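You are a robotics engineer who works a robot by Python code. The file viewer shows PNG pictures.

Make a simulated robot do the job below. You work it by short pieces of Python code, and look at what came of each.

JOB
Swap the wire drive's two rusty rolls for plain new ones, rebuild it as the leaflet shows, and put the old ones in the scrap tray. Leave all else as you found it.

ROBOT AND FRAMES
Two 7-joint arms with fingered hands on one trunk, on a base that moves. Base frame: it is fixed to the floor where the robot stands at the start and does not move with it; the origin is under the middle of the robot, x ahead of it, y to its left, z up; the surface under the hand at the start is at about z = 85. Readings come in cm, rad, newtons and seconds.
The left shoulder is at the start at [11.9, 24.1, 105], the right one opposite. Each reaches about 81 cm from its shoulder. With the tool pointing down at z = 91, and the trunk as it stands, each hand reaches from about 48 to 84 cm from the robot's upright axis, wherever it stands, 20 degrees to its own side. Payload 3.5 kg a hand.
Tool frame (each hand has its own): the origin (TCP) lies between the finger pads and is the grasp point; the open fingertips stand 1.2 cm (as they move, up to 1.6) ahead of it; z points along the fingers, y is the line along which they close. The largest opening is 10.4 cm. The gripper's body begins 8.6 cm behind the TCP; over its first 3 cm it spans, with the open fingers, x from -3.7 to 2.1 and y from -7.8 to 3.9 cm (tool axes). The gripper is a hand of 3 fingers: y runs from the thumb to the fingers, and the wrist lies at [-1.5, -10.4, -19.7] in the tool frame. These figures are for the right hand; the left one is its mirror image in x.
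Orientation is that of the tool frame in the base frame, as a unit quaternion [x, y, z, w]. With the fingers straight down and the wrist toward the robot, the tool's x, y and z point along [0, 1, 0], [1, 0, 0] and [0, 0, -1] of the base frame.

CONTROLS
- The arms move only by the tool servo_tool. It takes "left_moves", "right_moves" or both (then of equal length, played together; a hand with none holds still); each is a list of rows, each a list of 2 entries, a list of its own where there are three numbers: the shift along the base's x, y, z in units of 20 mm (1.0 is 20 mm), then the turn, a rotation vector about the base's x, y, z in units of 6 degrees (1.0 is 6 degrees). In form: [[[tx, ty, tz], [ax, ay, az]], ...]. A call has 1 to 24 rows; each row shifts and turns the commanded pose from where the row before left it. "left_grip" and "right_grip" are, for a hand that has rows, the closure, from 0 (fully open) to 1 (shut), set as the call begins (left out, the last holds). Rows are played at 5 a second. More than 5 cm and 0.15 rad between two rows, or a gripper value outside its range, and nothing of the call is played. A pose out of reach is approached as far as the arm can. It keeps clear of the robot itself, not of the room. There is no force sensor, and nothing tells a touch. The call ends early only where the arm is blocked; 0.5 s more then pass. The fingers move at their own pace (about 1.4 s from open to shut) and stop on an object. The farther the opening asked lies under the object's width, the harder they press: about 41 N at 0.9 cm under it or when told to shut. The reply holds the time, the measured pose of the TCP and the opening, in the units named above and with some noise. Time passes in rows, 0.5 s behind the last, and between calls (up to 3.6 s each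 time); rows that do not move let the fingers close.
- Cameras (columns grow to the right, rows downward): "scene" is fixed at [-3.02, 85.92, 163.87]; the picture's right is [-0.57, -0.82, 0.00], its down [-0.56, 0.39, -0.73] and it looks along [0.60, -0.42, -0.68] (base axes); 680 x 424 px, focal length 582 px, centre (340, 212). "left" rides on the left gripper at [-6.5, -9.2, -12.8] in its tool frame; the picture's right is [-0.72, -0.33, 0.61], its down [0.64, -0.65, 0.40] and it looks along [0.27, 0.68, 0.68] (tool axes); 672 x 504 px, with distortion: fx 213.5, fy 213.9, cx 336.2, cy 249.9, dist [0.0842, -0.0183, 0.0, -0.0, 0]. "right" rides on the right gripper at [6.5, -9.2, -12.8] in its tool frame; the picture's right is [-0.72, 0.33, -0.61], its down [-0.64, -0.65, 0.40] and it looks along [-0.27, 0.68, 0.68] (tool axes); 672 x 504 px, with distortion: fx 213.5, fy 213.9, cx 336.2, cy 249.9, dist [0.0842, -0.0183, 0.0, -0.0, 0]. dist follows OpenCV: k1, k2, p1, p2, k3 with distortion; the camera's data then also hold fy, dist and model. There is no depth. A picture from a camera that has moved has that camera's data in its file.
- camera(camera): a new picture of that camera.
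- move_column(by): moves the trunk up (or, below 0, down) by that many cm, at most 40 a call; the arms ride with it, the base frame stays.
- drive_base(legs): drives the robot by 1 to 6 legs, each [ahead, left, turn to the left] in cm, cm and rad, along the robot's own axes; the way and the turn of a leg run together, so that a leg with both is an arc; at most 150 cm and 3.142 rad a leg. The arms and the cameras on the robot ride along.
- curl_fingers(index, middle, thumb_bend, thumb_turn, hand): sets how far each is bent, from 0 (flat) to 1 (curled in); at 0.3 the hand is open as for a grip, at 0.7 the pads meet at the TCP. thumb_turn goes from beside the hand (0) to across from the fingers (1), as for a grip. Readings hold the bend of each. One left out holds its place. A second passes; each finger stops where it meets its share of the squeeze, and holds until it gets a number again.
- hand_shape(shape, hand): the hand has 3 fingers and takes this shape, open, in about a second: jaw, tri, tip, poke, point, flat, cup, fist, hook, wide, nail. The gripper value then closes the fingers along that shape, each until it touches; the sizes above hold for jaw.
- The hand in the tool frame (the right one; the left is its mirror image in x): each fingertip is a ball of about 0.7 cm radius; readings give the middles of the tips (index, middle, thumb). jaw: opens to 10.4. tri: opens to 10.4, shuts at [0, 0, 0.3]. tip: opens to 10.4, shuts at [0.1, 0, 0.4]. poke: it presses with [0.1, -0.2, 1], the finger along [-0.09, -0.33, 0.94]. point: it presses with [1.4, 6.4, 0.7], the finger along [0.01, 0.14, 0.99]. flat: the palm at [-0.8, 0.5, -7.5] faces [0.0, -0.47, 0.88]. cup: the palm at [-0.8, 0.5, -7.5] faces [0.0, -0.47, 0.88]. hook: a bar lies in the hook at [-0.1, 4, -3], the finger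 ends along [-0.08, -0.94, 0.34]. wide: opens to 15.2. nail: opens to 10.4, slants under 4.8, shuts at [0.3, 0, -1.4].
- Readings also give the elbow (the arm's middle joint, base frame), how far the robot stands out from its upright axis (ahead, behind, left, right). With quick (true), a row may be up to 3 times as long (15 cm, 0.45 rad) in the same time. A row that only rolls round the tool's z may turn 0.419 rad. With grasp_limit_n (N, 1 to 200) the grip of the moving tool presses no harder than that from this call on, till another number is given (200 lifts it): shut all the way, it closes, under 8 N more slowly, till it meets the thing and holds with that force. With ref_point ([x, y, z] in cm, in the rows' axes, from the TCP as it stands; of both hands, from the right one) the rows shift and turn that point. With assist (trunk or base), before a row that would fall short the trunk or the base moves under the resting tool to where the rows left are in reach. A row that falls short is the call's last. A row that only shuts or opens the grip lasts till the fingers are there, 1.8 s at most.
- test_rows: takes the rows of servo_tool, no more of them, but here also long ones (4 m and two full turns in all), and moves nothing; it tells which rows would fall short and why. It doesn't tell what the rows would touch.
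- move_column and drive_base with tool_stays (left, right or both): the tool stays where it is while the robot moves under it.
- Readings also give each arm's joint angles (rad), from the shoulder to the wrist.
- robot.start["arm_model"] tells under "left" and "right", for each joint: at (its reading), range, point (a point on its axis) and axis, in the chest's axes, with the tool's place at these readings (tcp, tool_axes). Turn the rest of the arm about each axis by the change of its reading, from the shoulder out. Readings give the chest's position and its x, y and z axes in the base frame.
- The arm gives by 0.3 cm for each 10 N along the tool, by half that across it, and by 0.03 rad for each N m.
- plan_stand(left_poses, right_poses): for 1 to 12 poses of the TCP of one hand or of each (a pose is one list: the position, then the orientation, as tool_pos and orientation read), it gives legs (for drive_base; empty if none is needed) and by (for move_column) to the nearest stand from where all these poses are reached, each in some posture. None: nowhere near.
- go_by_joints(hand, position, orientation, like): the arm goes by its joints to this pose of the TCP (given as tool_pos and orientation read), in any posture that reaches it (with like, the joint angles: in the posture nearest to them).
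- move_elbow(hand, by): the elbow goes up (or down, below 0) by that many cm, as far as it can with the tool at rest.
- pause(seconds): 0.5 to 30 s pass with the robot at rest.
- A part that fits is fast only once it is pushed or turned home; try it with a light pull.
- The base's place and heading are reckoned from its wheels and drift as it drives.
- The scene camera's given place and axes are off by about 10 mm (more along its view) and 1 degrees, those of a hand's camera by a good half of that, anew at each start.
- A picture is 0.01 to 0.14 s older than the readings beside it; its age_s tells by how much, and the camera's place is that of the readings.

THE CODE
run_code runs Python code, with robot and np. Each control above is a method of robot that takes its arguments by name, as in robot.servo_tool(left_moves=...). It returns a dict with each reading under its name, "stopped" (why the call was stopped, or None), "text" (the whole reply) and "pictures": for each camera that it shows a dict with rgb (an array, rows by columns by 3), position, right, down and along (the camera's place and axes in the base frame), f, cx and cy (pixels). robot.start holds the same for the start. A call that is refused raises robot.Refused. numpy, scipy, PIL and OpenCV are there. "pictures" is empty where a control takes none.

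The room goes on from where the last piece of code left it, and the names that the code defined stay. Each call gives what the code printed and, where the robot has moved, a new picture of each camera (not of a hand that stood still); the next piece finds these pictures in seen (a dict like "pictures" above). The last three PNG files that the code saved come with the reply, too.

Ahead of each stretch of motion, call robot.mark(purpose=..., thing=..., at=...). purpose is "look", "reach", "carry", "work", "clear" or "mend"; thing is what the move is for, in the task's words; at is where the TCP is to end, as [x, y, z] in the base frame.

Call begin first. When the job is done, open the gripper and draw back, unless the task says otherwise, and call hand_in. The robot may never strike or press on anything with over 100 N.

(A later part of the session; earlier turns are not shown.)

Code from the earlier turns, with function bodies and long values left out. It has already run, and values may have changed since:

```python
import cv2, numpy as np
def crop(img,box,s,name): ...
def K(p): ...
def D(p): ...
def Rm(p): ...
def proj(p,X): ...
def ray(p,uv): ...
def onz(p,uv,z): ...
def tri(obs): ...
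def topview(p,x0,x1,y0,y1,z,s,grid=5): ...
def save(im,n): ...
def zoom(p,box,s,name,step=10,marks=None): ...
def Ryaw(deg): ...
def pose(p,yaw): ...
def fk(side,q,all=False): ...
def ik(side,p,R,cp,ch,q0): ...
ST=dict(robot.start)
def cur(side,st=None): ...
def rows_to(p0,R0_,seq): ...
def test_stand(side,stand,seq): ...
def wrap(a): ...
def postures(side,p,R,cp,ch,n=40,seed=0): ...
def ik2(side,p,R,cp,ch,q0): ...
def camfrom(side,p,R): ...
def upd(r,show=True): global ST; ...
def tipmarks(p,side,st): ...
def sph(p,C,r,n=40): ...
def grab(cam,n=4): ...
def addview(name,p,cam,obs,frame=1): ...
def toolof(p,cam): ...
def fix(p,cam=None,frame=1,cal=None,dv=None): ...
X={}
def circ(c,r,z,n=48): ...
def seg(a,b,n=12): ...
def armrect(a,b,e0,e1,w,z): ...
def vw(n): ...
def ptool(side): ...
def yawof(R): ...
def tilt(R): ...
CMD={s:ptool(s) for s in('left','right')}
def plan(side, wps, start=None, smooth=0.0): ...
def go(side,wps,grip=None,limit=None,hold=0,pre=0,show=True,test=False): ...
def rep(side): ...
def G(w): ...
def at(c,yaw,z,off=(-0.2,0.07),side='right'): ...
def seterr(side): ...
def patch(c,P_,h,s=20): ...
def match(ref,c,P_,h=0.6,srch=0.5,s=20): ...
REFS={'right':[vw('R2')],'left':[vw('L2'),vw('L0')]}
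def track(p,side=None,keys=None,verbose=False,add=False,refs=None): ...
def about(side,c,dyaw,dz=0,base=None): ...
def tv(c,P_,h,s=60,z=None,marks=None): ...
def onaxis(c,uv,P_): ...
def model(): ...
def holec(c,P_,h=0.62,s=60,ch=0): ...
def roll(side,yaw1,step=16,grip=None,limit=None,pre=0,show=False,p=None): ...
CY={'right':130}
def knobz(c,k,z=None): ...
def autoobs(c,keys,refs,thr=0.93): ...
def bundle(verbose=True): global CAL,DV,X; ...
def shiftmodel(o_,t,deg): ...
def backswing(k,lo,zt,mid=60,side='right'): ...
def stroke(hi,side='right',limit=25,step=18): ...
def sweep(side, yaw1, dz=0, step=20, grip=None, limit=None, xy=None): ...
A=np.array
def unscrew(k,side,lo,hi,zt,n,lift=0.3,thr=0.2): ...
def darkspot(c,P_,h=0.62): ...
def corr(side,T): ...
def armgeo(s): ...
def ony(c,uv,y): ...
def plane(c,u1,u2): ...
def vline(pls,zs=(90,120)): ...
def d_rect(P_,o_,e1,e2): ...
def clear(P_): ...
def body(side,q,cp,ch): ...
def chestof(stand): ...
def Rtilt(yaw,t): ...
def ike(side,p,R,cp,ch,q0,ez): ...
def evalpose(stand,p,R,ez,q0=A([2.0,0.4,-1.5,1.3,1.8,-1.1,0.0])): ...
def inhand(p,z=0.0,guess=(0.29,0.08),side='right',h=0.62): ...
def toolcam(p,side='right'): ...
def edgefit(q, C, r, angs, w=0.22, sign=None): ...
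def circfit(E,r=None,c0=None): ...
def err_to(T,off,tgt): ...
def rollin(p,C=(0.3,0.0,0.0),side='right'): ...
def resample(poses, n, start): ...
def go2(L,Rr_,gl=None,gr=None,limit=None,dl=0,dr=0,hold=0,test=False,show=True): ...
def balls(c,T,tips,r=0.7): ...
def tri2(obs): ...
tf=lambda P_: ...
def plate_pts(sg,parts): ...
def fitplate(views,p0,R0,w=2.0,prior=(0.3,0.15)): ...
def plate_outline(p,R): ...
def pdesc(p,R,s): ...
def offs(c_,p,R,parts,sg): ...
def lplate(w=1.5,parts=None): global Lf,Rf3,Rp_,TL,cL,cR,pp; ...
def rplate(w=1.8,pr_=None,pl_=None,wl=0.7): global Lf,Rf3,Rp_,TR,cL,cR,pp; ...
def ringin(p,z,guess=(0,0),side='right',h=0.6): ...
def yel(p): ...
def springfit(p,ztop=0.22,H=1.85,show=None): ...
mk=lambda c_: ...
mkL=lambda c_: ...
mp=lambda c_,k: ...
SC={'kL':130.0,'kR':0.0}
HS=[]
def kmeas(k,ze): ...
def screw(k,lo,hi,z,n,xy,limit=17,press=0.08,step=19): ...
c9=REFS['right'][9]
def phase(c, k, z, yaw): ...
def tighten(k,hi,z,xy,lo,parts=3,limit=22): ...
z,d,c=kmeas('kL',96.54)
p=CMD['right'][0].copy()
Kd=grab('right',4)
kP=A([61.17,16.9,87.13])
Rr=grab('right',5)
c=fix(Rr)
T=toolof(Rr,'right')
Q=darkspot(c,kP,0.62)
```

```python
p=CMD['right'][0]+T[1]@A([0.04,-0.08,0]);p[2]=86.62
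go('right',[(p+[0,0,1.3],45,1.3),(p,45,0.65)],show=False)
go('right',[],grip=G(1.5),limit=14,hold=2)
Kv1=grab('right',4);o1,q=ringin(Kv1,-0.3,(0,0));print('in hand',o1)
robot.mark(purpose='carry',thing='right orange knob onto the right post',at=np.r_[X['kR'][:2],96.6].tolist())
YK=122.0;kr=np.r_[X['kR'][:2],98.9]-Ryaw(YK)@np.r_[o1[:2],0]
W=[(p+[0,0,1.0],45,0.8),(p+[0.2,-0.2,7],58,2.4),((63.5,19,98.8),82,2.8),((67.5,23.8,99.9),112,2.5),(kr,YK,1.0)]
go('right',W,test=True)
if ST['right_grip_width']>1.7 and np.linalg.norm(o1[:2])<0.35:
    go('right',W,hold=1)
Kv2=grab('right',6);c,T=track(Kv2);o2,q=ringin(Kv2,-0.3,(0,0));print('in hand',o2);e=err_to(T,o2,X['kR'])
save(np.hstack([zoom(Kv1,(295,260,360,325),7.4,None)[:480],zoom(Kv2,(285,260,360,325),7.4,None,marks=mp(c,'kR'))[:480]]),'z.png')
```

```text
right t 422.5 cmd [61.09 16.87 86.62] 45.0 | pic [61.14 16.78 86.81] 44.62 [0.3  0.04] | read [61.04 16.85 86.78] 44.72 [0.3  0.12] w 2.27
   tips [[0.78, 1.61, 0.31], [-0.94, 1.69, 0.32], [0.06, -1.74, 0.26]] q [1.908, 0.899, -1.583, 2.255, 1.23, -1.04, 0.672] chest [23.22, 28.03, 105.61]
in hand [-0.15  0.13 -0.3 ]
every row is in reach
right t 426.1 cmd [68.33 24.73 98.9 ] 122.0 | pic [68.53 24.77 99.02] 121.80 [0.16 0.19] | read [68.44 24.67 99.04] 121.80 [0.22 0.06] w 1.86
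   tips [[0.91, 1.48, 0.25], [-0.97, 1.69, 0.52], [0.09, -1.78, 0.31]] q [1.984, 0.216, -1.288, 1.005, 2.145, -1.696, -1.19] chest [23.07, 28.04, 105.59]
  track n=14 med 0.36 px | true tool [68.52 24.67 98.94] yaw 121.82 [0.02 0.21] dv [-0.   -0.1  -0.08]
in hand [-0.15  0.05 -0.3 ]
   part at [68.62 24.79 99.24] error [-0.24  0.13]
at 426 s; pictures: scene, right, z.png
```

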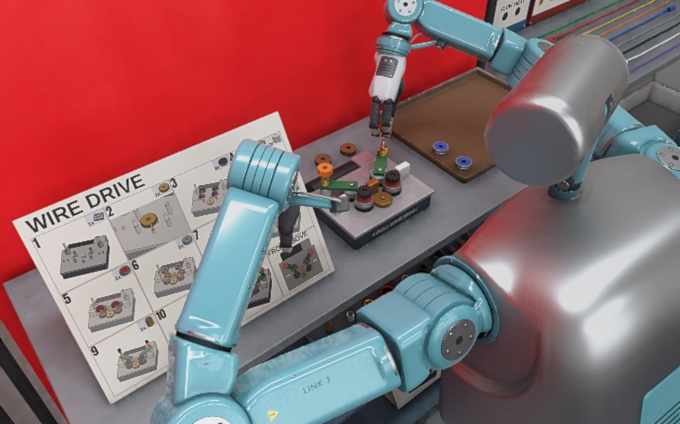

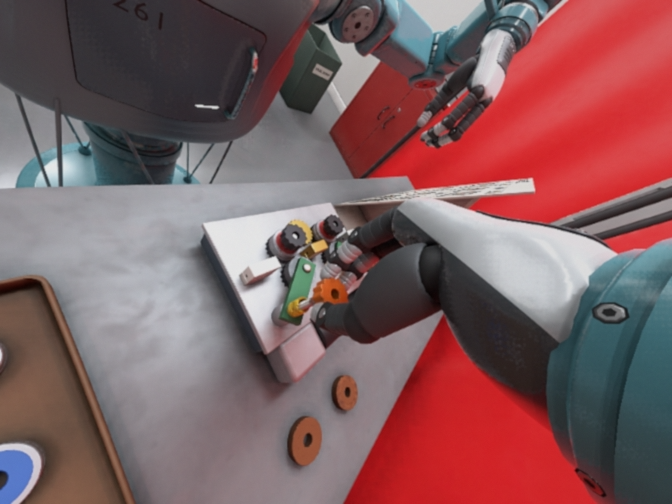

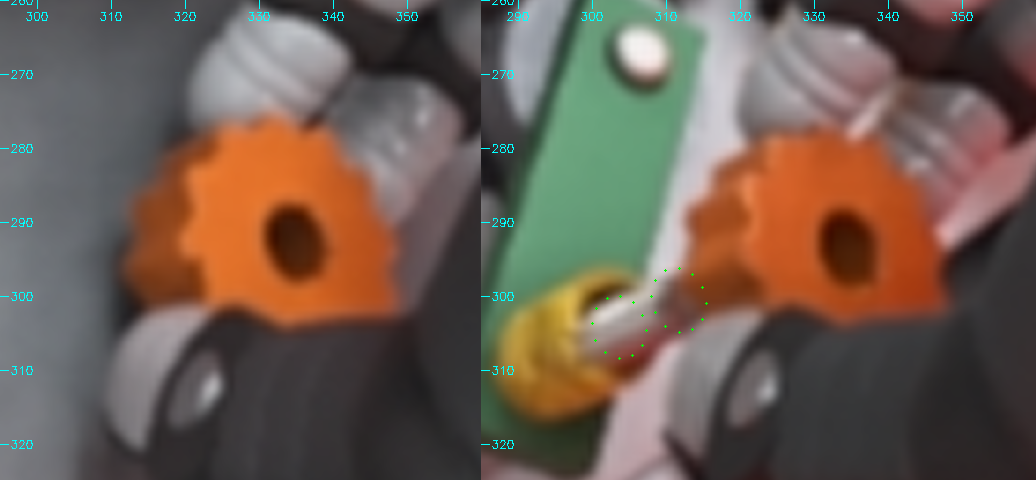

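```python
ok_=A([o2[0],o2[1]+0.01,0])
p=CMD['right'][0]+e*0.9;p[2]=98.1
go('right',[(p,YK,0.4)],hold=1)
Kv3=grab('right',6);c,T=track(Kv3);o2,q=ringin(Kv3,-0.3,(-0.15,0.05));print('in hand',o2);e=err_to(T,ok_,X['kR'])
Ls=grab('left',8);cL,TL=track(Ls,refs=REFS['left']+REFS['right']);u,v=proj(cL,T[0]-[0,0,1.5])[0]
save(np.hstack([zoom(Kv3,(285,260,360,325),7.4,None,marks=mp(c,'kR'))[:480],zoom(Ls,(u-20,v-20,u+20,v+20),12,None,marks=mp(cL,'kR'))[:480]]),'z.png')
```

```text
right t 427.0 cmd [68.11 24.85 98.1 ] 122.0 | pic [68.12 24.72 98.22] 121.80 [0.19 0.14] | read [68.21 24.81 98.25] 121.80 [0.22 0.06] w 1.87
   tips [[0.91, 1.48, 0.25], [-0.93, 1.64, 0.46], [0.09, -1.78, 0.31]] q [1.967, 0.23, -1.29, 1.044, 2.138, -1.676, -1.178] chest [23.07, 28.05, 105.59]
  track n=14 med 0.40 px | true tool [68.26 24.71 98.17] yaw 121.73 [0.13 0.17] dv [ 0.14 -0.01 -0.06]
in hand [-0.14  0.05 -0.3 ]
   part at [68.35 24.84 98.17] error [0.03 0.08]
  track n=8 med 0.29 px | true tool [ 49.92  58.35 103.85] yaw -29.81 [0.04 0.14] dv [ 0.07  0.08 -0.07]
at 427 s; pictures: scene, right, z.png
```

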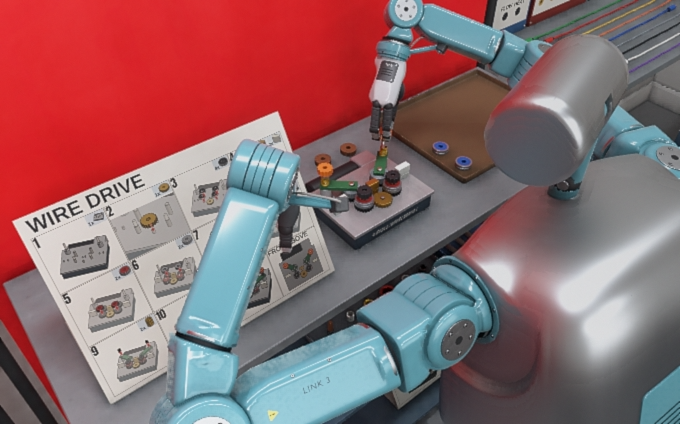

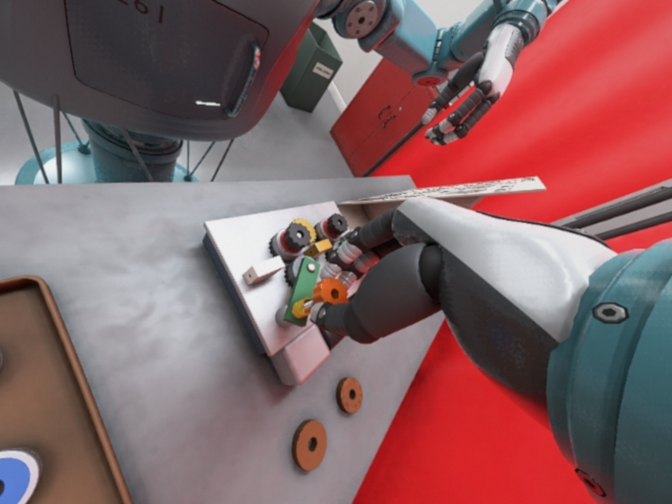

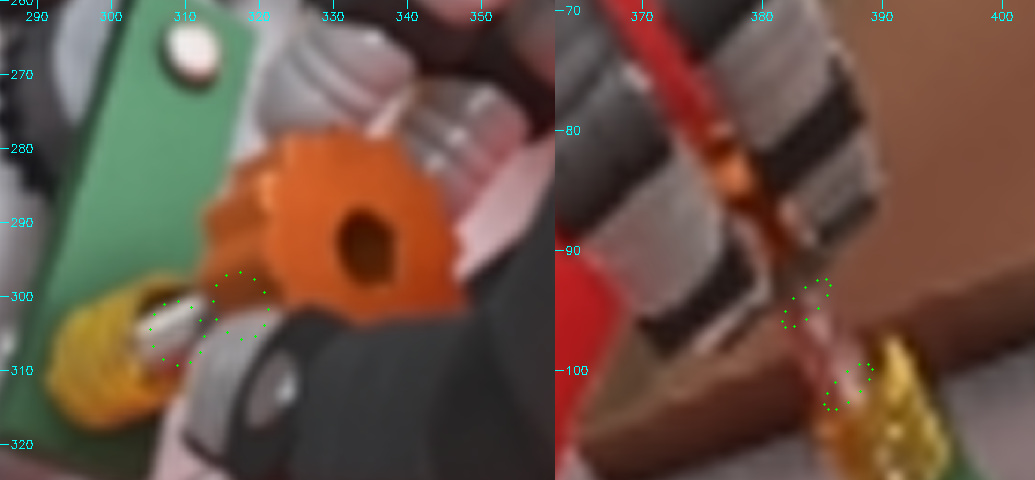

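```python
p=CMD['right'][0]+e*0.8;p[2]=97.2
go('right',[(p,YK,0.2)],hold=0,show=False)
Kv4=grab('right',6);c,T=track(Kv4);Q,d=knobz(c,'kR',T[0][2]+0.32);print(Q,d)
ims=[zoom(Kv4,(285,260,360,325),8,None)]
if Q[2]<97.8 and d<0.12:
    p=CMD['right'][0].copy();p[2]=96.38
    go('right',[(p,YK,0.21)],hold=0)
    Kv5=grab('right',6);c,T=track(Kv5);print(knobz(c,'kR',T[0][2]+0.35))
    ims.append(zoom(Kv5,(285,260,360,325),8,None,marks=proj(c,circ(X['kR'],1.45,96.9,24))))
save(np.hstack(ims),'z.png')
```

```text
track n=13 med 0.37 px | true tool [68.22 24.77 97.32] yaw 121.67 [0.1  0.09] dv [ 0.   -0.13 -0.08]
[68.55 24.91 97.58] 0.1707338420855771
at 429 s; pictures: scene, right, z.png
```

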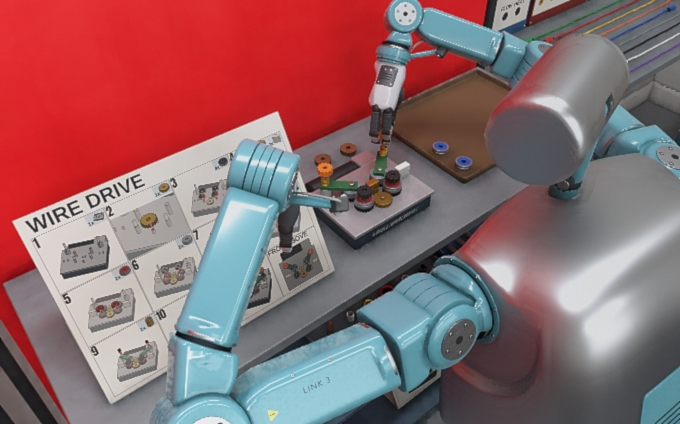

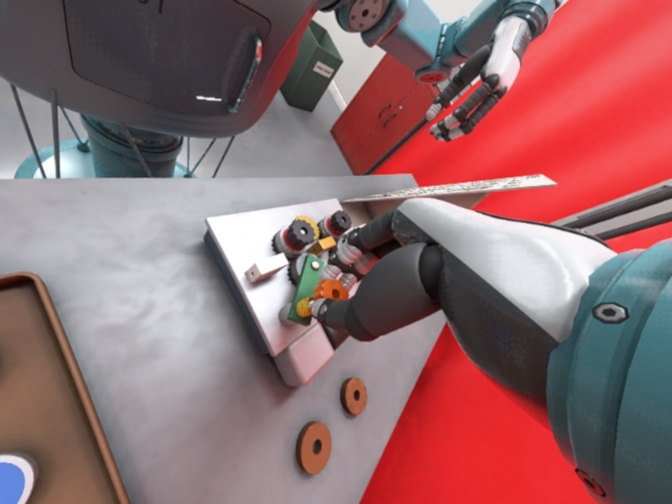

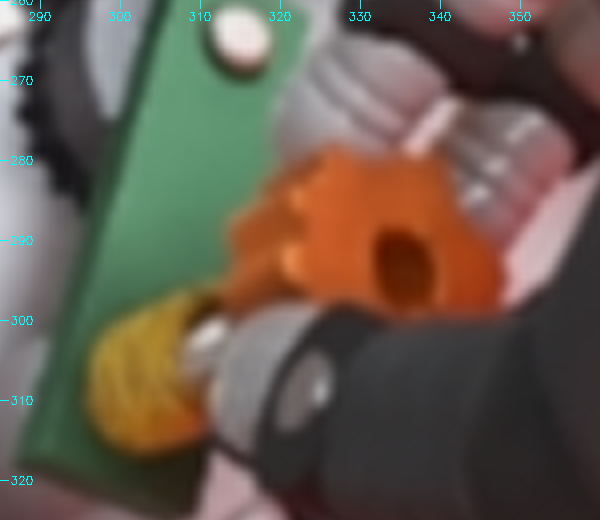

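```python
Eh=edgefit(c,np.r_[X['kR'][:2]+[0.08,0],97.6],0.44,np.arange(0,360,15),w=0.2);print(circfit(Eh),X['kR'])
Ls=grab('left',8);cL,TL=track(Ls,refs=REFS['left']+REFS['right']);u,v=proj(cL,T[0]-[0,0,1.5])[0]
S=grab('scene',8);us,vs=proj(fix(S),T[0]-[0,0,1])[0]
save(np.hstack([tv(c,np.r_[X['kR'][:2],97.6],2.4,s=100),zoom(Ls,(u-20,v-20,u+20,v+20),12,None,marks=mp(cL,'kR'))[:480],zoom(S,(us-20,vs-20,us+20,vs+20),12,None)[:480]]),'z.png');rep('right')
```

```text
(array([68.39, 24.95,  0.43]), np.float64(0.03853057451379534)) [68.38 24.92 96.49]
  track n=8 med 0.20 px | true tool [ 49.9   58.35 103.85] yaw -29.80 [0.05 0.15] dv [ 0.06  0.09 -0.07]
right t 428.5 cmd [68.14 24.91 97.2 ] 122.0 | pic [68.22 24.9  97.39] 121.64 [0.17 0.05] | read [67.99 24.84 97.4 ] 121.80 [0.22 0.06] w 1.68
   tips [[0.84, 1.15, 0.29], [-0.83, 1.51, 0.49], [0.02, -1.52, 0.21]] q [1.96, 0.241, -1.321, 1.059, 2.15, -1.649, -1.189] chest [23.12, 27.94, 105.8]
at 429 s; pictures: z.png
```

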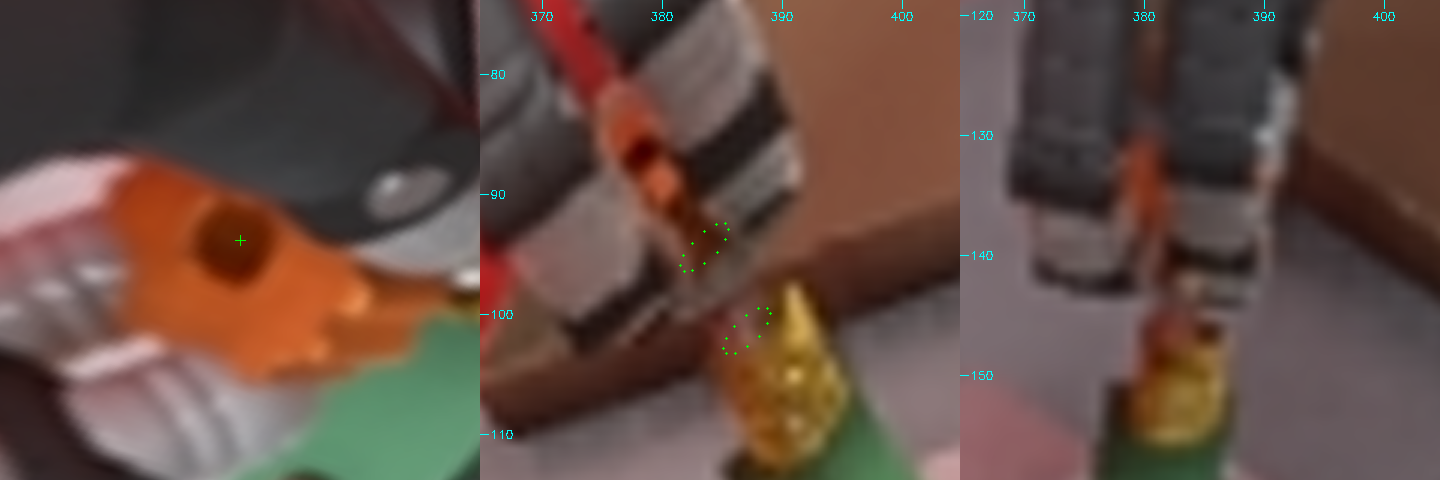

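```python
def knobz2(c,k,z):
    Q=np.r_[X[k][:2],z]
    for i in range(2):
        Eh=edgefit(c,Q,0.44,np.arange(0,360,12),w=0.2);Eh[:,3]=np.minimum(Eh[:,3],np.median(Eh[:,3]));x,_=circfit(Eh,0.44,Q);Q=np.r_[x[:2],z]
    return onaxis(c,proj(c,Q)[0],X[k])
print([round(float(knobz2(h[3],'kL',h[2])[0][2]),2) for h in HS],knobz2(c9,'kL',96.5))
p=CMD['right'][0]+[0.03,0.02,0];p[2]=96.38
go('right',[(p,YK,0.21)],hold=0)
Kv5=grab('right',6);c,T=track(Kv5);print(knobz2(c,'kR',T[0][2]+0.32))
zoom(Kv5,(285,260,360,325),8,'z.png',marks=proj(c,circ(X['kR'],1.45,96.9,24)));
```

```text
[96.87, 96.85, 96.78, 96.74, 96.7, 96.66, 96.58, 96.55, 96.52, 96.52, 96.49, 96.51, 96.48] (array([67.45, 39.63, 96.46]), np.float64(0.009123671755842422))
right t 429.6 cmd [68.17 24.93 96.38] 122.0 | pic [68.4  24.73 96.68] 121.65 [0.19 0.07] | read [68.14 24.93 96.74] 121.80 [0.22 0.06] w 1.55
   tips [[0.92, 1.33, 0.47], [-0.95, 1.41, 0.36], [0.12, -1.62, 0.23]] q [1.948, 0.239, -1.321, 1.061, 2.142, -1.642, -1.196] chest [23.12, 27.91, 105.8]
  track n=15 med 0.41 px | true tool [68.33 24.79 96.63] yaw 121.80 [0.06 0.11] dv [-0.07  0.06 -0.05]
(array([68.44, 24.92, 96.9 ]), np.float64(0.05814340374268641))
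at 430 s; pictures: scene, right, z.png
```

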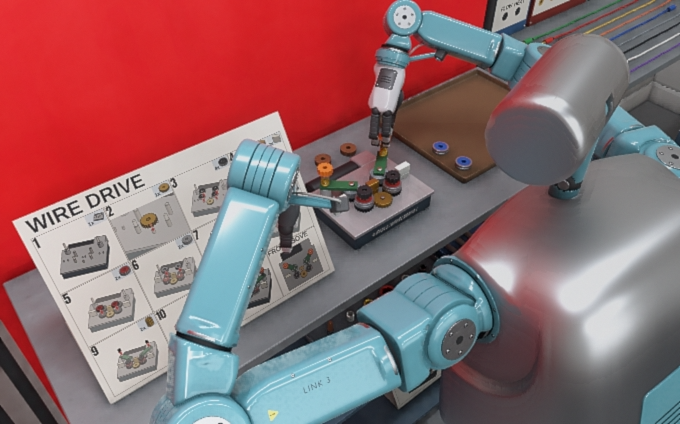

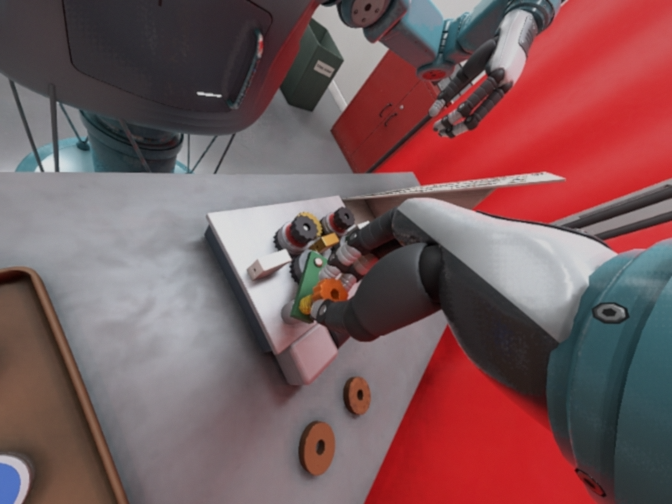

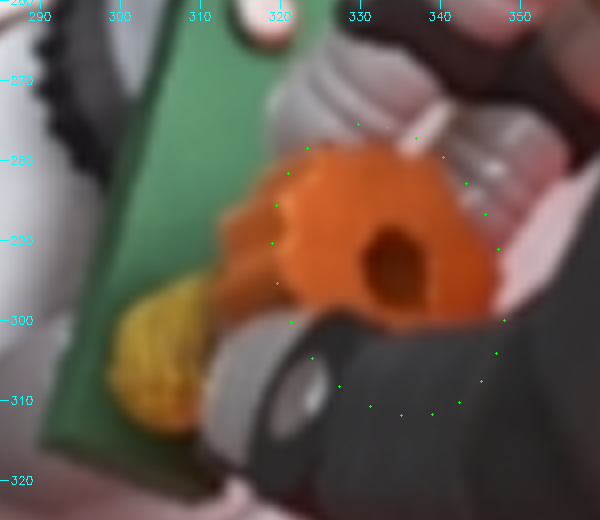

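```python
robot.mark(purpose='work',thing='right orange knob (screw it home)',at=np.r_[X['kR'][:2],96.17].tolist())
def kmeas(k,ze):
    p=grab('right',4);c,T=track(p);Q,d=knobz2(c,k,ze)
    print('   %s turned %.2f | top %.3f (thread %.3f) off %.2f | tool z %.2f (cmd %.2f) yaw %.2f w %.2f t %.0f'%(k,SC[k]/360,Q[2],ze,d,T[0][2],CMD['right'][0][2],yawof(T[1]),ST['right_grip_width'],ST['t']),phase(c,k,Q[2],CY['right']),ST['right_fingertips'][2])
    HS.append((k,SC[k],Q[2],c,p));return Q[2],d,c
p0=CMD['right'][0].copy();ok_=A([-0.14,0.05,0]);a0=p0+Ryaw(YK)@ok_;ax=a0.copy();ax[:2]=X['kR'][:2]
ys=np.linspace(YK,-60,25)[1:];W=[]
for i,y in enumerate(ys):
    a=(i+1)/len(ys);pp_=a0*(1-a)+ax*a-Ryaw(y)@ok_;pp_[2]=p0[2]-0.03*a;W.append((pp_,float(y),3))
go('right',W,test=True)
go('right',W,limit=17,grip=G(1.5));CY['right']=-60.0;SC['kR']=182.0
z,d,c=kmeas('kR',96.84)
if d<0.15 and not ST['stopped']: z,c=screw('kR',-60,123,0.5*(z+96.84),2,(68.33,24.95))
save(np.hstack([zoom(h[4],(295,260,360,325),6,None) for h in HS[-3:]]),'z.png')
```

```text
every row is in reach
right t 434.7 cmd [68.48 25.03 96.35] -60.0 | pic [68.38 24.95 96.46] -60.18 [ 0.05 -0.  ] | read [68.58 25.1  96.6 ] -60.20 [ 0.14 -0.08] w 1.45
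   tips [[0.92, 1.5, 0.5], [-0.91, 1.56, 0.41], [-0.03, -1.72, 0.31]] q [2.349, -0.03, -1.822, 1.367, 1.637, -1.885, 2.293] chest [23.25, 28.09, 105.43]
  track n=8 med 0.29 px | true tool [68.45 25.04 96.58] yaw -60.19 [0.15 0.05] dv [0.07 0.1  0.12]
   kR turned 0.51 | top 96.875 (thread 96.840) off 0.04 | tool z 96.58 (cmd 96.35) yaw -60.19 w 1.45 t 435 (25.9, 4.1) [-0.03, -1.72, 0.31]
  track n=9 med 0.30 px | true tool [68.37 25.01 96.69] yaw -60.46 [ 0.29 -0.44] dv [-0.04 -0.09  0.02]
   kR turned 1.01 | top 96.819 (thread 96.794) off 0.02 | tool z 96.69 (cmd 96.40) yaw -60.46 w 1.97 t 442 (15.4, 5.4) [0.09, -1.8, 0.39]
  track n=8 med 0.48 px | true tool [68.32 25.05 96.66] yaw -60.25 [0.44 0.02] dv [0.1  0.05 0.04]
   kR turned 1.52 | top 96.772 (thread 96.743) off 0.05 | tool z 96.66 (cmd 96.35) yaw -60.25 w 2.17 t 450 (14.1, 5.0) [0.03, -1.7, 0.22]
at 450 s; pictures: scene, right, z.png
```

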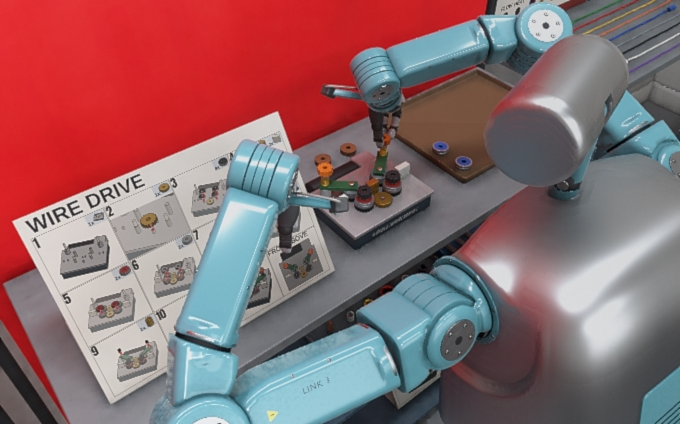

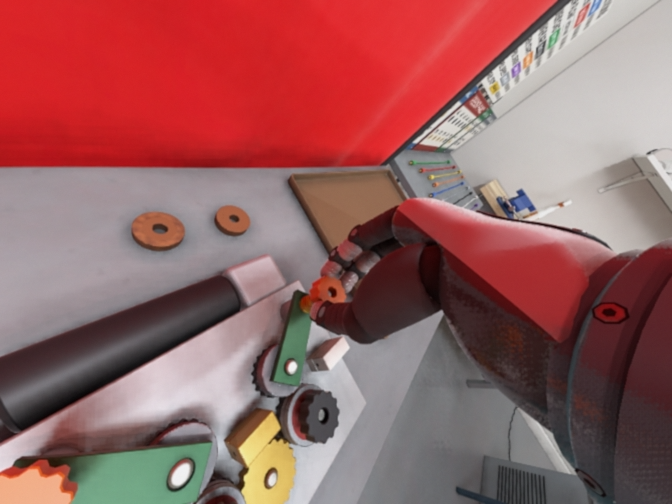

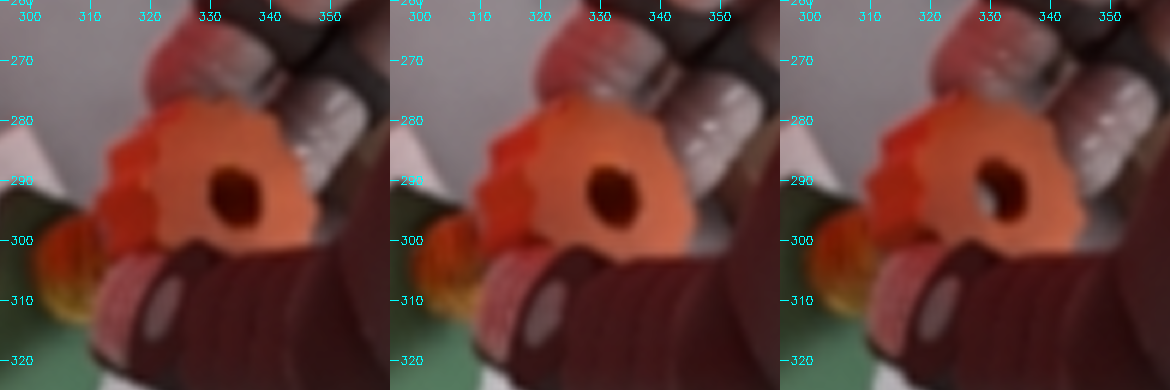

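```python
z,c=screw('kR',-60,123,z-0.03,3,(68.33,24.92),press=0.06)
save(np.hstack([zoom(h[4],(295,260,360,325),6,None) for h in HS[-3:]]),'z.png')
```

```text
track n=9 med 0.69 px | true tool [68.43 25.02 96.6 ] yaw -60.27 [ 0.38 -0.08] dv [0.01 0.   0.08]
   kR turned 2.03 | top 96.635 (thread 96.664) off 0.04 | tool z 96.60 (cmd 96.29) yaw -60.27 w 1.84 t 457 (9.3, 9.4) [0.11, -1.77, 0.25]
  track n=9 med 0.97 px | true tool [68.49 25.04 96.41] yaw -60.31 [0.33 0.36] dv [ 0.1  -0.    0.01]
   kR turned 2.54 | top 96.582 (thread 96.586) off 0.03 | tool z 96.41 (cmd 96.21) yaw -60.31 w 1.85 t 465 (8.1, 12.1) [0.17, -1.83, 0.34]
  track n=9 med 0.71 px | true tool [68.42 25.07 96.41] yaw -60.08 [ 0.78 -0.05] dv [0.14 0.04 0.04]
   kR turned 3.05 | top 96.516 (thread 96.521) off 0.02 | tool z 96.41 (cmd 96.14) yaw -60.08 w 2.17 t 472 (7.4, 8.0) [0.13, -1.72, 0.29]
at 472 s; pictures: scene, z.png
```

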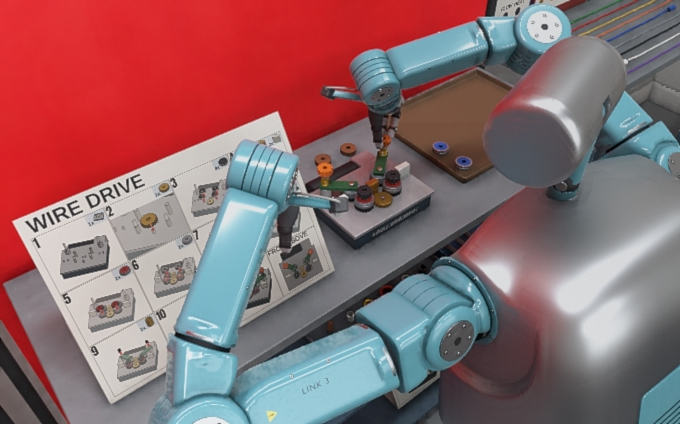

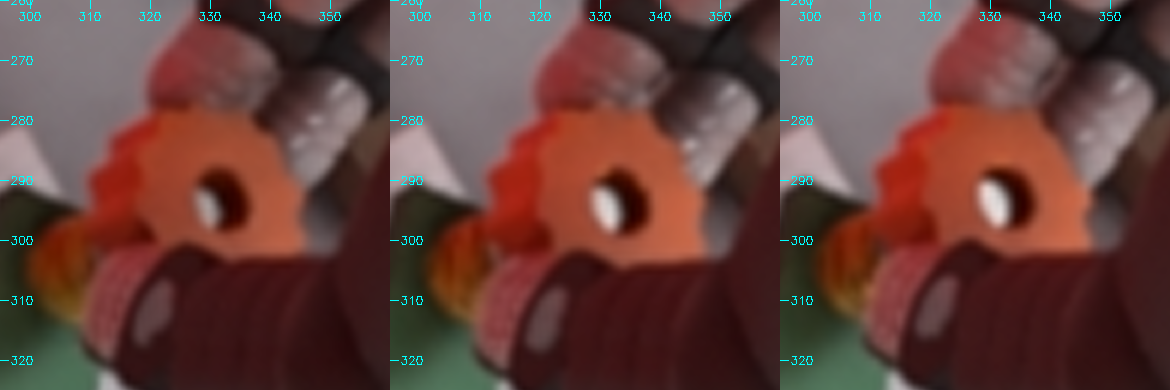

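```python
c1=REFS['right'][1];print('home',knobz2(c1,'kR',96.48),phase(c1,'kR',96.48,45))
sweep('right',123,dz=(96.5-0.42)-CMD['right'][0][2],step=21,grip=G(3.9),xy=(68.3,24.95))
y0=123
for i,y in enumerate([53,31,9,-13,-35,-57]):
    sweep('right',float(y),dz=-0.05 if i==0 else 0,step=12,grip=G(1.3) if i==0 else None,limit=24);SC['kR']+=y0-y
    zz,d,c=kmeas('kR',96.48);lag=yawof(c['T'][1])-y;print('     lag %.2f step mod 30: %d'%(lag,(y-y0)%30),ST['right_fingertips']);y0=y
    if lag>0.35 or ST['right_fingertips'][2][0]<-0.5: break
save(np.hstack([tv(x,np.r_[X['kR'][:2],96.48],2.2,s=80) for x in[c1]+[h[3] for h in HS[-min(3,i+1):]]]),'z.png')
```

```text
home (array([68.38, 24.92, 96.49]), np.float64(0.0004110659324435963)) (0.0, 15.2)
  track n=18 med 0.23 px | true tool [68.11 25.   96.26] yaw 53.57 [-0.17  0.24] dv [-0.   -0.07  0.12]
   kR turned 3.24 | top 96.561 (thread 96.480) off 0.01 | tool z 96.26 (cmd 96.03) yaw 53.57 w 1.74 t 479 (12.8, 17.7) [-0.37, -1.71, 0.12]
     lag 0.57 step mod 30: 20 [[0.91, 1.34, 0.33], [-0.79, 1.78, 0.36], [-0.37, -1.71, 0.12]]
at 479 s; pictures: scene, right, z.png
```

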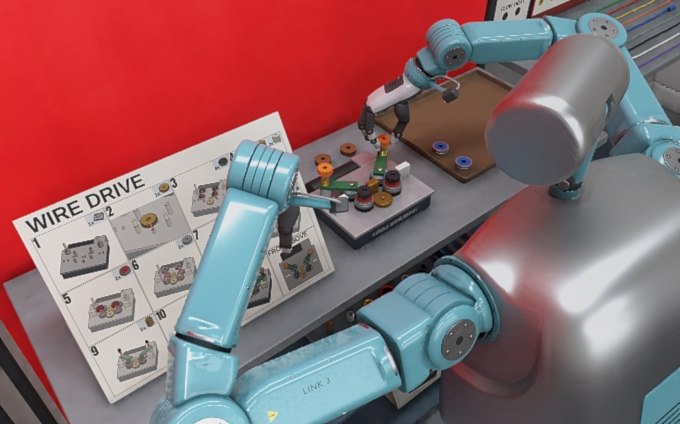

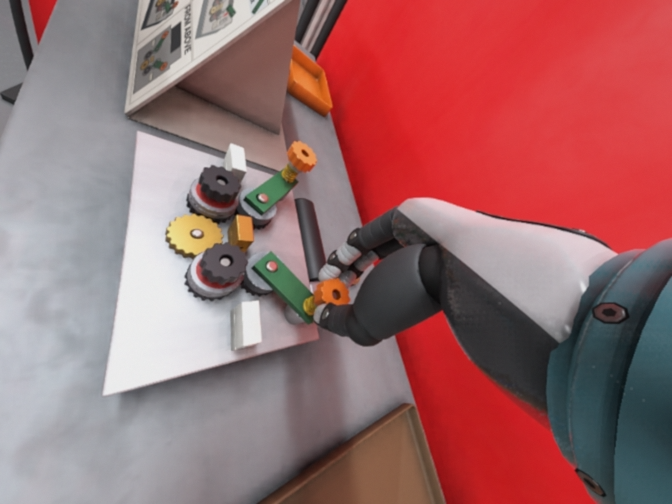

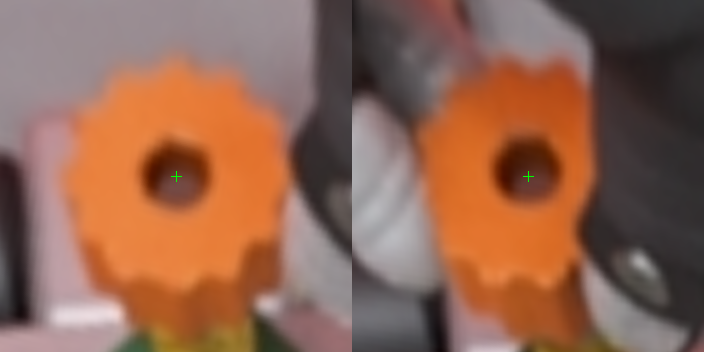

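```python
sweep('right',33.0,step=10,limit=25);SC['kR']+=20
zz,d,c=kmeas('kR',96.5);print('lag',yawof(c['T'][1])-33,ST['right_fingertips'])
save(np.hstack([tv(x,np.r_[X['kR'][:2],96.48],2.2,s=100) for x in[c1,HS[-2][3],HS[-1][3]]]),'z.png')
for i in(2,3,4,5,6): print(i,knobz2(REFS['right'][i],'kR',96.5)[0][2],round(yawof(toolof(REFS['right'][i],'right')[1])))
```

```text
track n=14 med 0.17 px | true tool [68.15 25.04 96.26] yaw 33.69 [0.1  0.45] dv [-0.04  0.03 -0.06]
   kR turned 3.30 | top 96.574 (thread 96.500) off 0.01 | tool z 96.26 (cmd 96.03) yaw 33.69 w 1.75 t 480 (25.4, 17.7) [-0.37, -1.71, 0.12]
lag 0.6934460393063304 [[0.92, 1.32, 0.41], [-0.65, 1.77, 0.42], [-0.37, -1.71, 0.12]]
2 96.62581463798783 130
3 96.54809209333538 -50
4 96.56916056508202 105
5 96.53335850766493 65
6 96.6403642946943 60
at 480 s; pictures: scene, right, z.png
```

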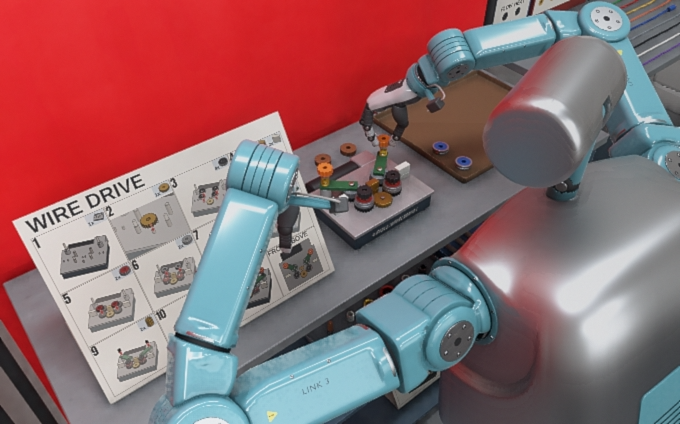

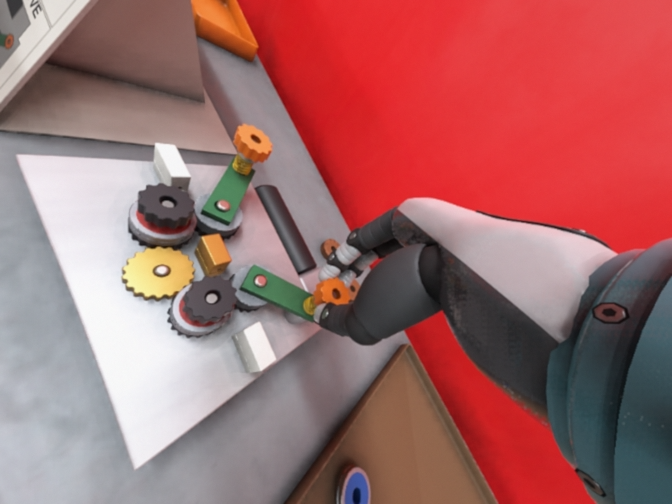

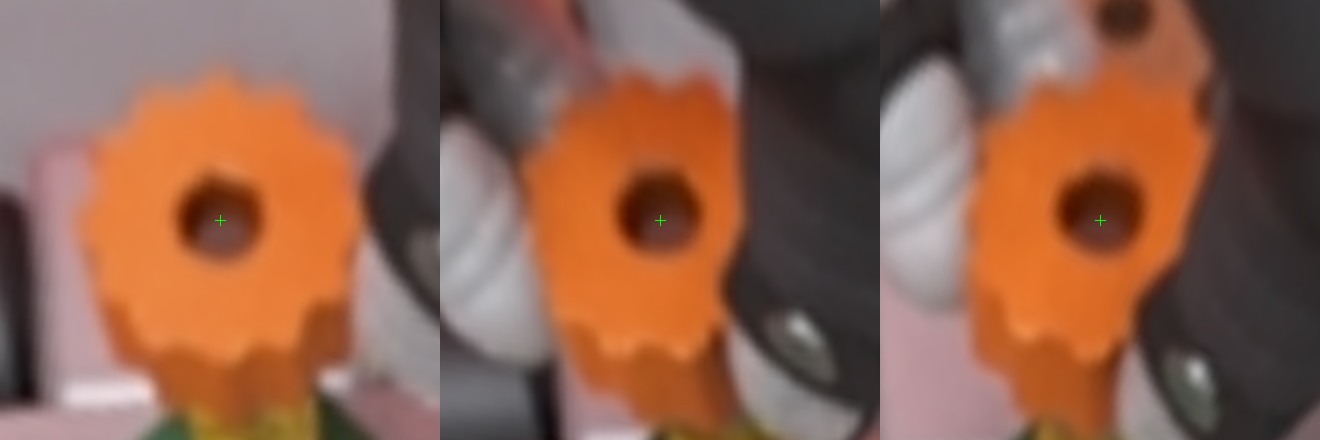

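```python
ph=25.4;y=33.0
for i in range(4):
    y-=18;sweep('right',y,step=10,limit=25);SC['kR']+=18
    zz,d,c=kmeas('kR',96.5);p2_=phase(c,'kR',zz,y)[0];dturn=(ph-p2_+5)%30-5;ph=p2_
    print('     followed %.1f of 18; lag %.2f'%(dturn,yawof(c['T'][1])-y),ST['right_fingertips'])
    if dturn<10: break
save(np.hstack([tv(x,np.r_[X['kR'][:2],96.48],2.2,s=80) for x in[c1]+[h[3] for h in HS[-3:]]]),'z.png')
```

```text
track n=14 med 0.46 px | true tool [68.13 25.15 96.22] yaw 16.07 [0.38 0.61] dv [ 0.01 -0.12 -0.01]
   kR turned 3.35 | top 96.502 (thread 96.500) off 0.06 | tool z 96.22 (cmd 96.03) yaw 16.07 w 1.76 t 481 (13.8, 17.5) [-0.37, -1.71, 0.12]
     followed 11.6 of 18; lag 1.07 [[0.81, 1.25, 0.35], [-0.77, 1.94, 0.36], [-0.37, -1.71, 0.12]]
  track n=4 med 0.89 px | true tool [68.42 25.51 96.27] yaw -2.25 [0.32 0.58] dv [ 0.09 -0.01  0.05]
   kR turned 3.40 | top 96.484 (thread 96.500) off 0.07 | tool z 96.27 (cmd 96.03) yaw -2.25 w 1.44 t 482 (14.1, 17.9) [1.18, -0.44, -0.04]
     followed -0.3 of 18; lag 0.75 [[0.82, 0.77, 0.32], [-0.86, 1.65, 0.4], [1.18, -0.44, -0.04]]
at 482 s; pictures: scene, right, z.png
```

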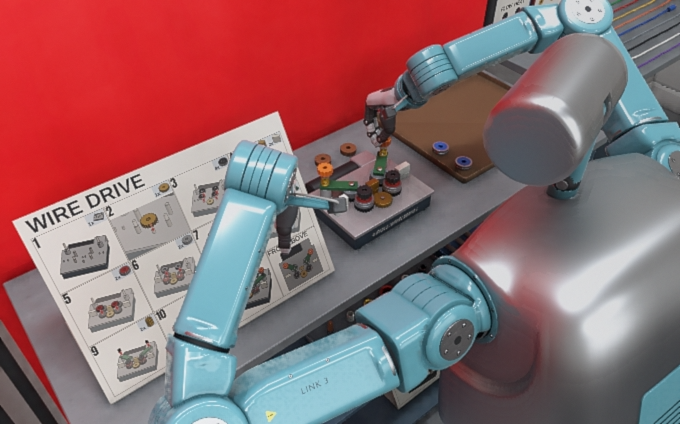

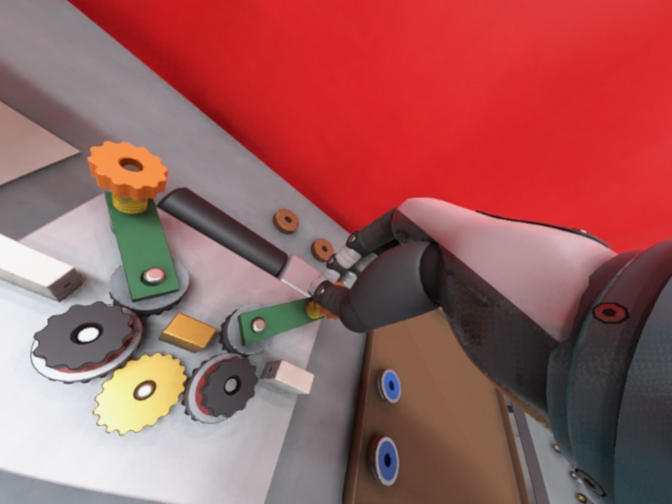

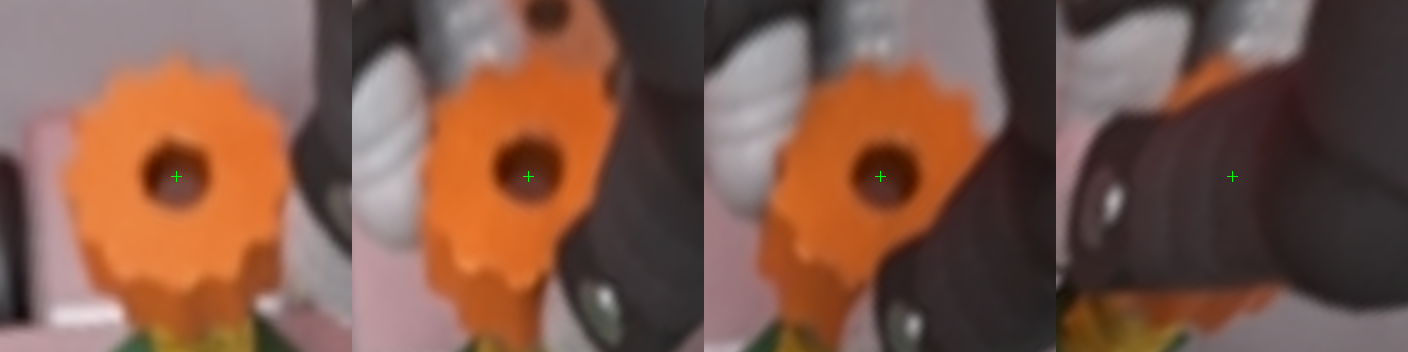

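```python
sweep('right',45,dz=0.05,step=16,grip=G(4.0),xy=(68.36,24.95))
zz,d,c=kmeas('kR',96.5);ims=[tv(c1,np.r_[X['kR'][:2],96.48],2.2,s=100),tv(c,np.r_[X['kR'][:2],96.48],2.2,s=100)]
e=np.r_[X['kR'][:2]-c['T'][0][:2],0];print(e)
if np.linalg.norm(e)<0.3:
    p=CMD['right'][0].copy()
    go('right',[(p+[0,0,0.5],45,0.25)],grip=G(1.5),limit=17,pre=1,show=False)
    zz,d,c=kmeas('kR',96.5);ims.append(tv(c,np.r_[X['kR'][:2],96.48],2.2,s=100))
save(np.hstack(ims),'z.png')
```

```text
track n=17 med 0.20 px | true tool [68.3  24.76 96.45] yaw 44.74 [0.28 0.02] dv [ 0.04 -0.14  0.07]
   kR turned 3.40 | top 96.574 (thread 96.500) off 0.00 | tool z 96.45 (cmd 96.08) yaw 44.74 w 4.14 t 484 (11.1, 15.7) [0.02, -2.84, 0.31]
[0.09 0.16 0.  ]
  track n=18 med 0.27 px | true tool [68.3  24.72 96.49] yaw 44.82 [ 0.1  -0.04] dv [ 0.01 -0.08  0.01]
   kR turned 3.40 | top 96.536 (thread 96.500) off 0.00 | tool z 96.49 (cmd 96.58) yaw 44.82 w 1.99 t 486 (11.7, 12.3) [-0.06, -1.88, 0.26]
at 486 s; pictures: scene, right, z.png
```

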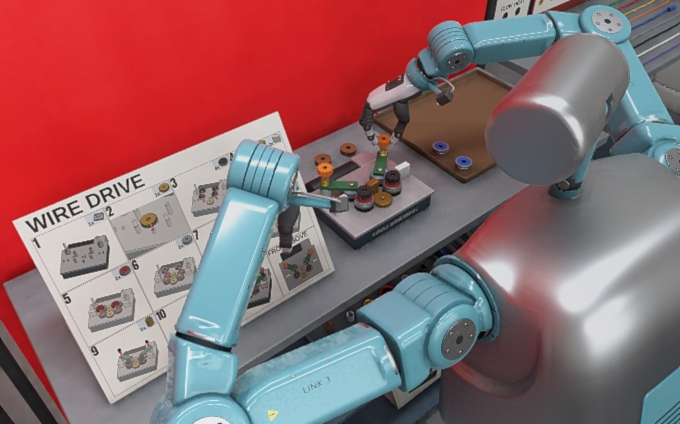

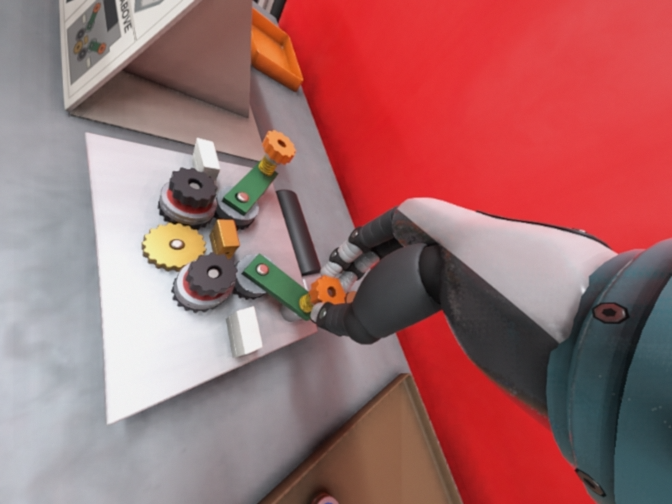

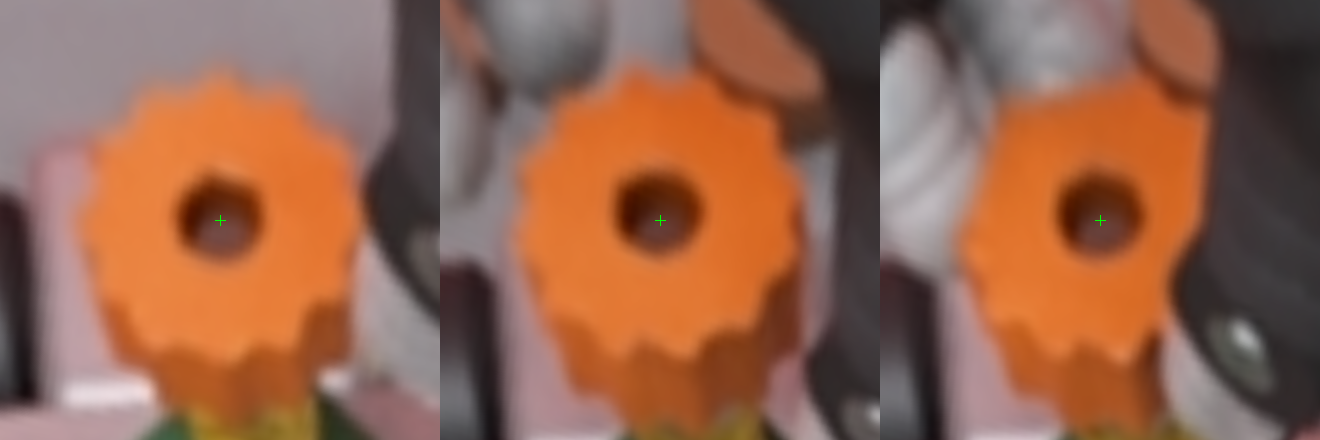

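```python
p=CMD['right'][0].copy()
robot.mark(purpose='clear',thing='right orange knob',at=[68.3,24.95,99.5])
go('right',[(p+[0,0.03,0.6],45,0.8),((68.33,25.0,99.4),45,2.2)],grip=G(4.6),pre=1,show=False)
Ke=grab('right',8);c,T=track(Ke)
for nm,x in(('first',c1),('now',c)):
    print(nm,knobz2(x,'kR',96.5),phase(x,'kR',96.5,45),knobz2(x,'kL',96.5))
m=match(c1,c,np.r_[X['kR'][:2],96.49],h=0.7);print(m)
save(np.hstack([tv(x,np.r_[X['kR'][:2]-[1,0],96.48],3.2,s=100) for x in(c1,c)]),'z.png')
save(np.hstack([zoom(x,(170,130,350,350),3.8,None) for x in(c1,c)]),'z2.png')
```

```text
track n=18 med 0.21 px | true tool [68.25 24.98 99.7 ] yaw 44.72 [0.19 0.15] dv [ 0.02 -0.07 -0.08]
first (array([68.38, 24.92, 96.49]), np.float64(0.00013668659464966234)) (0.4, 14.8) (array([67.47, 39.61, 96.5 ]), np.float64(0.033342572412542855))
now (array([68.38, 24.9 , 96.5 ]), np.float64(0.018545240875946736)) (10.6, 18.4) (array([67.48, 39.61, 96.48]), np.float64(0.045278263193636745))
(array([68.4 , 24.9 , 96.49]), np.float32(0.98753303))
at 489 s; pictures: scene, right, z.png, z2.png
```

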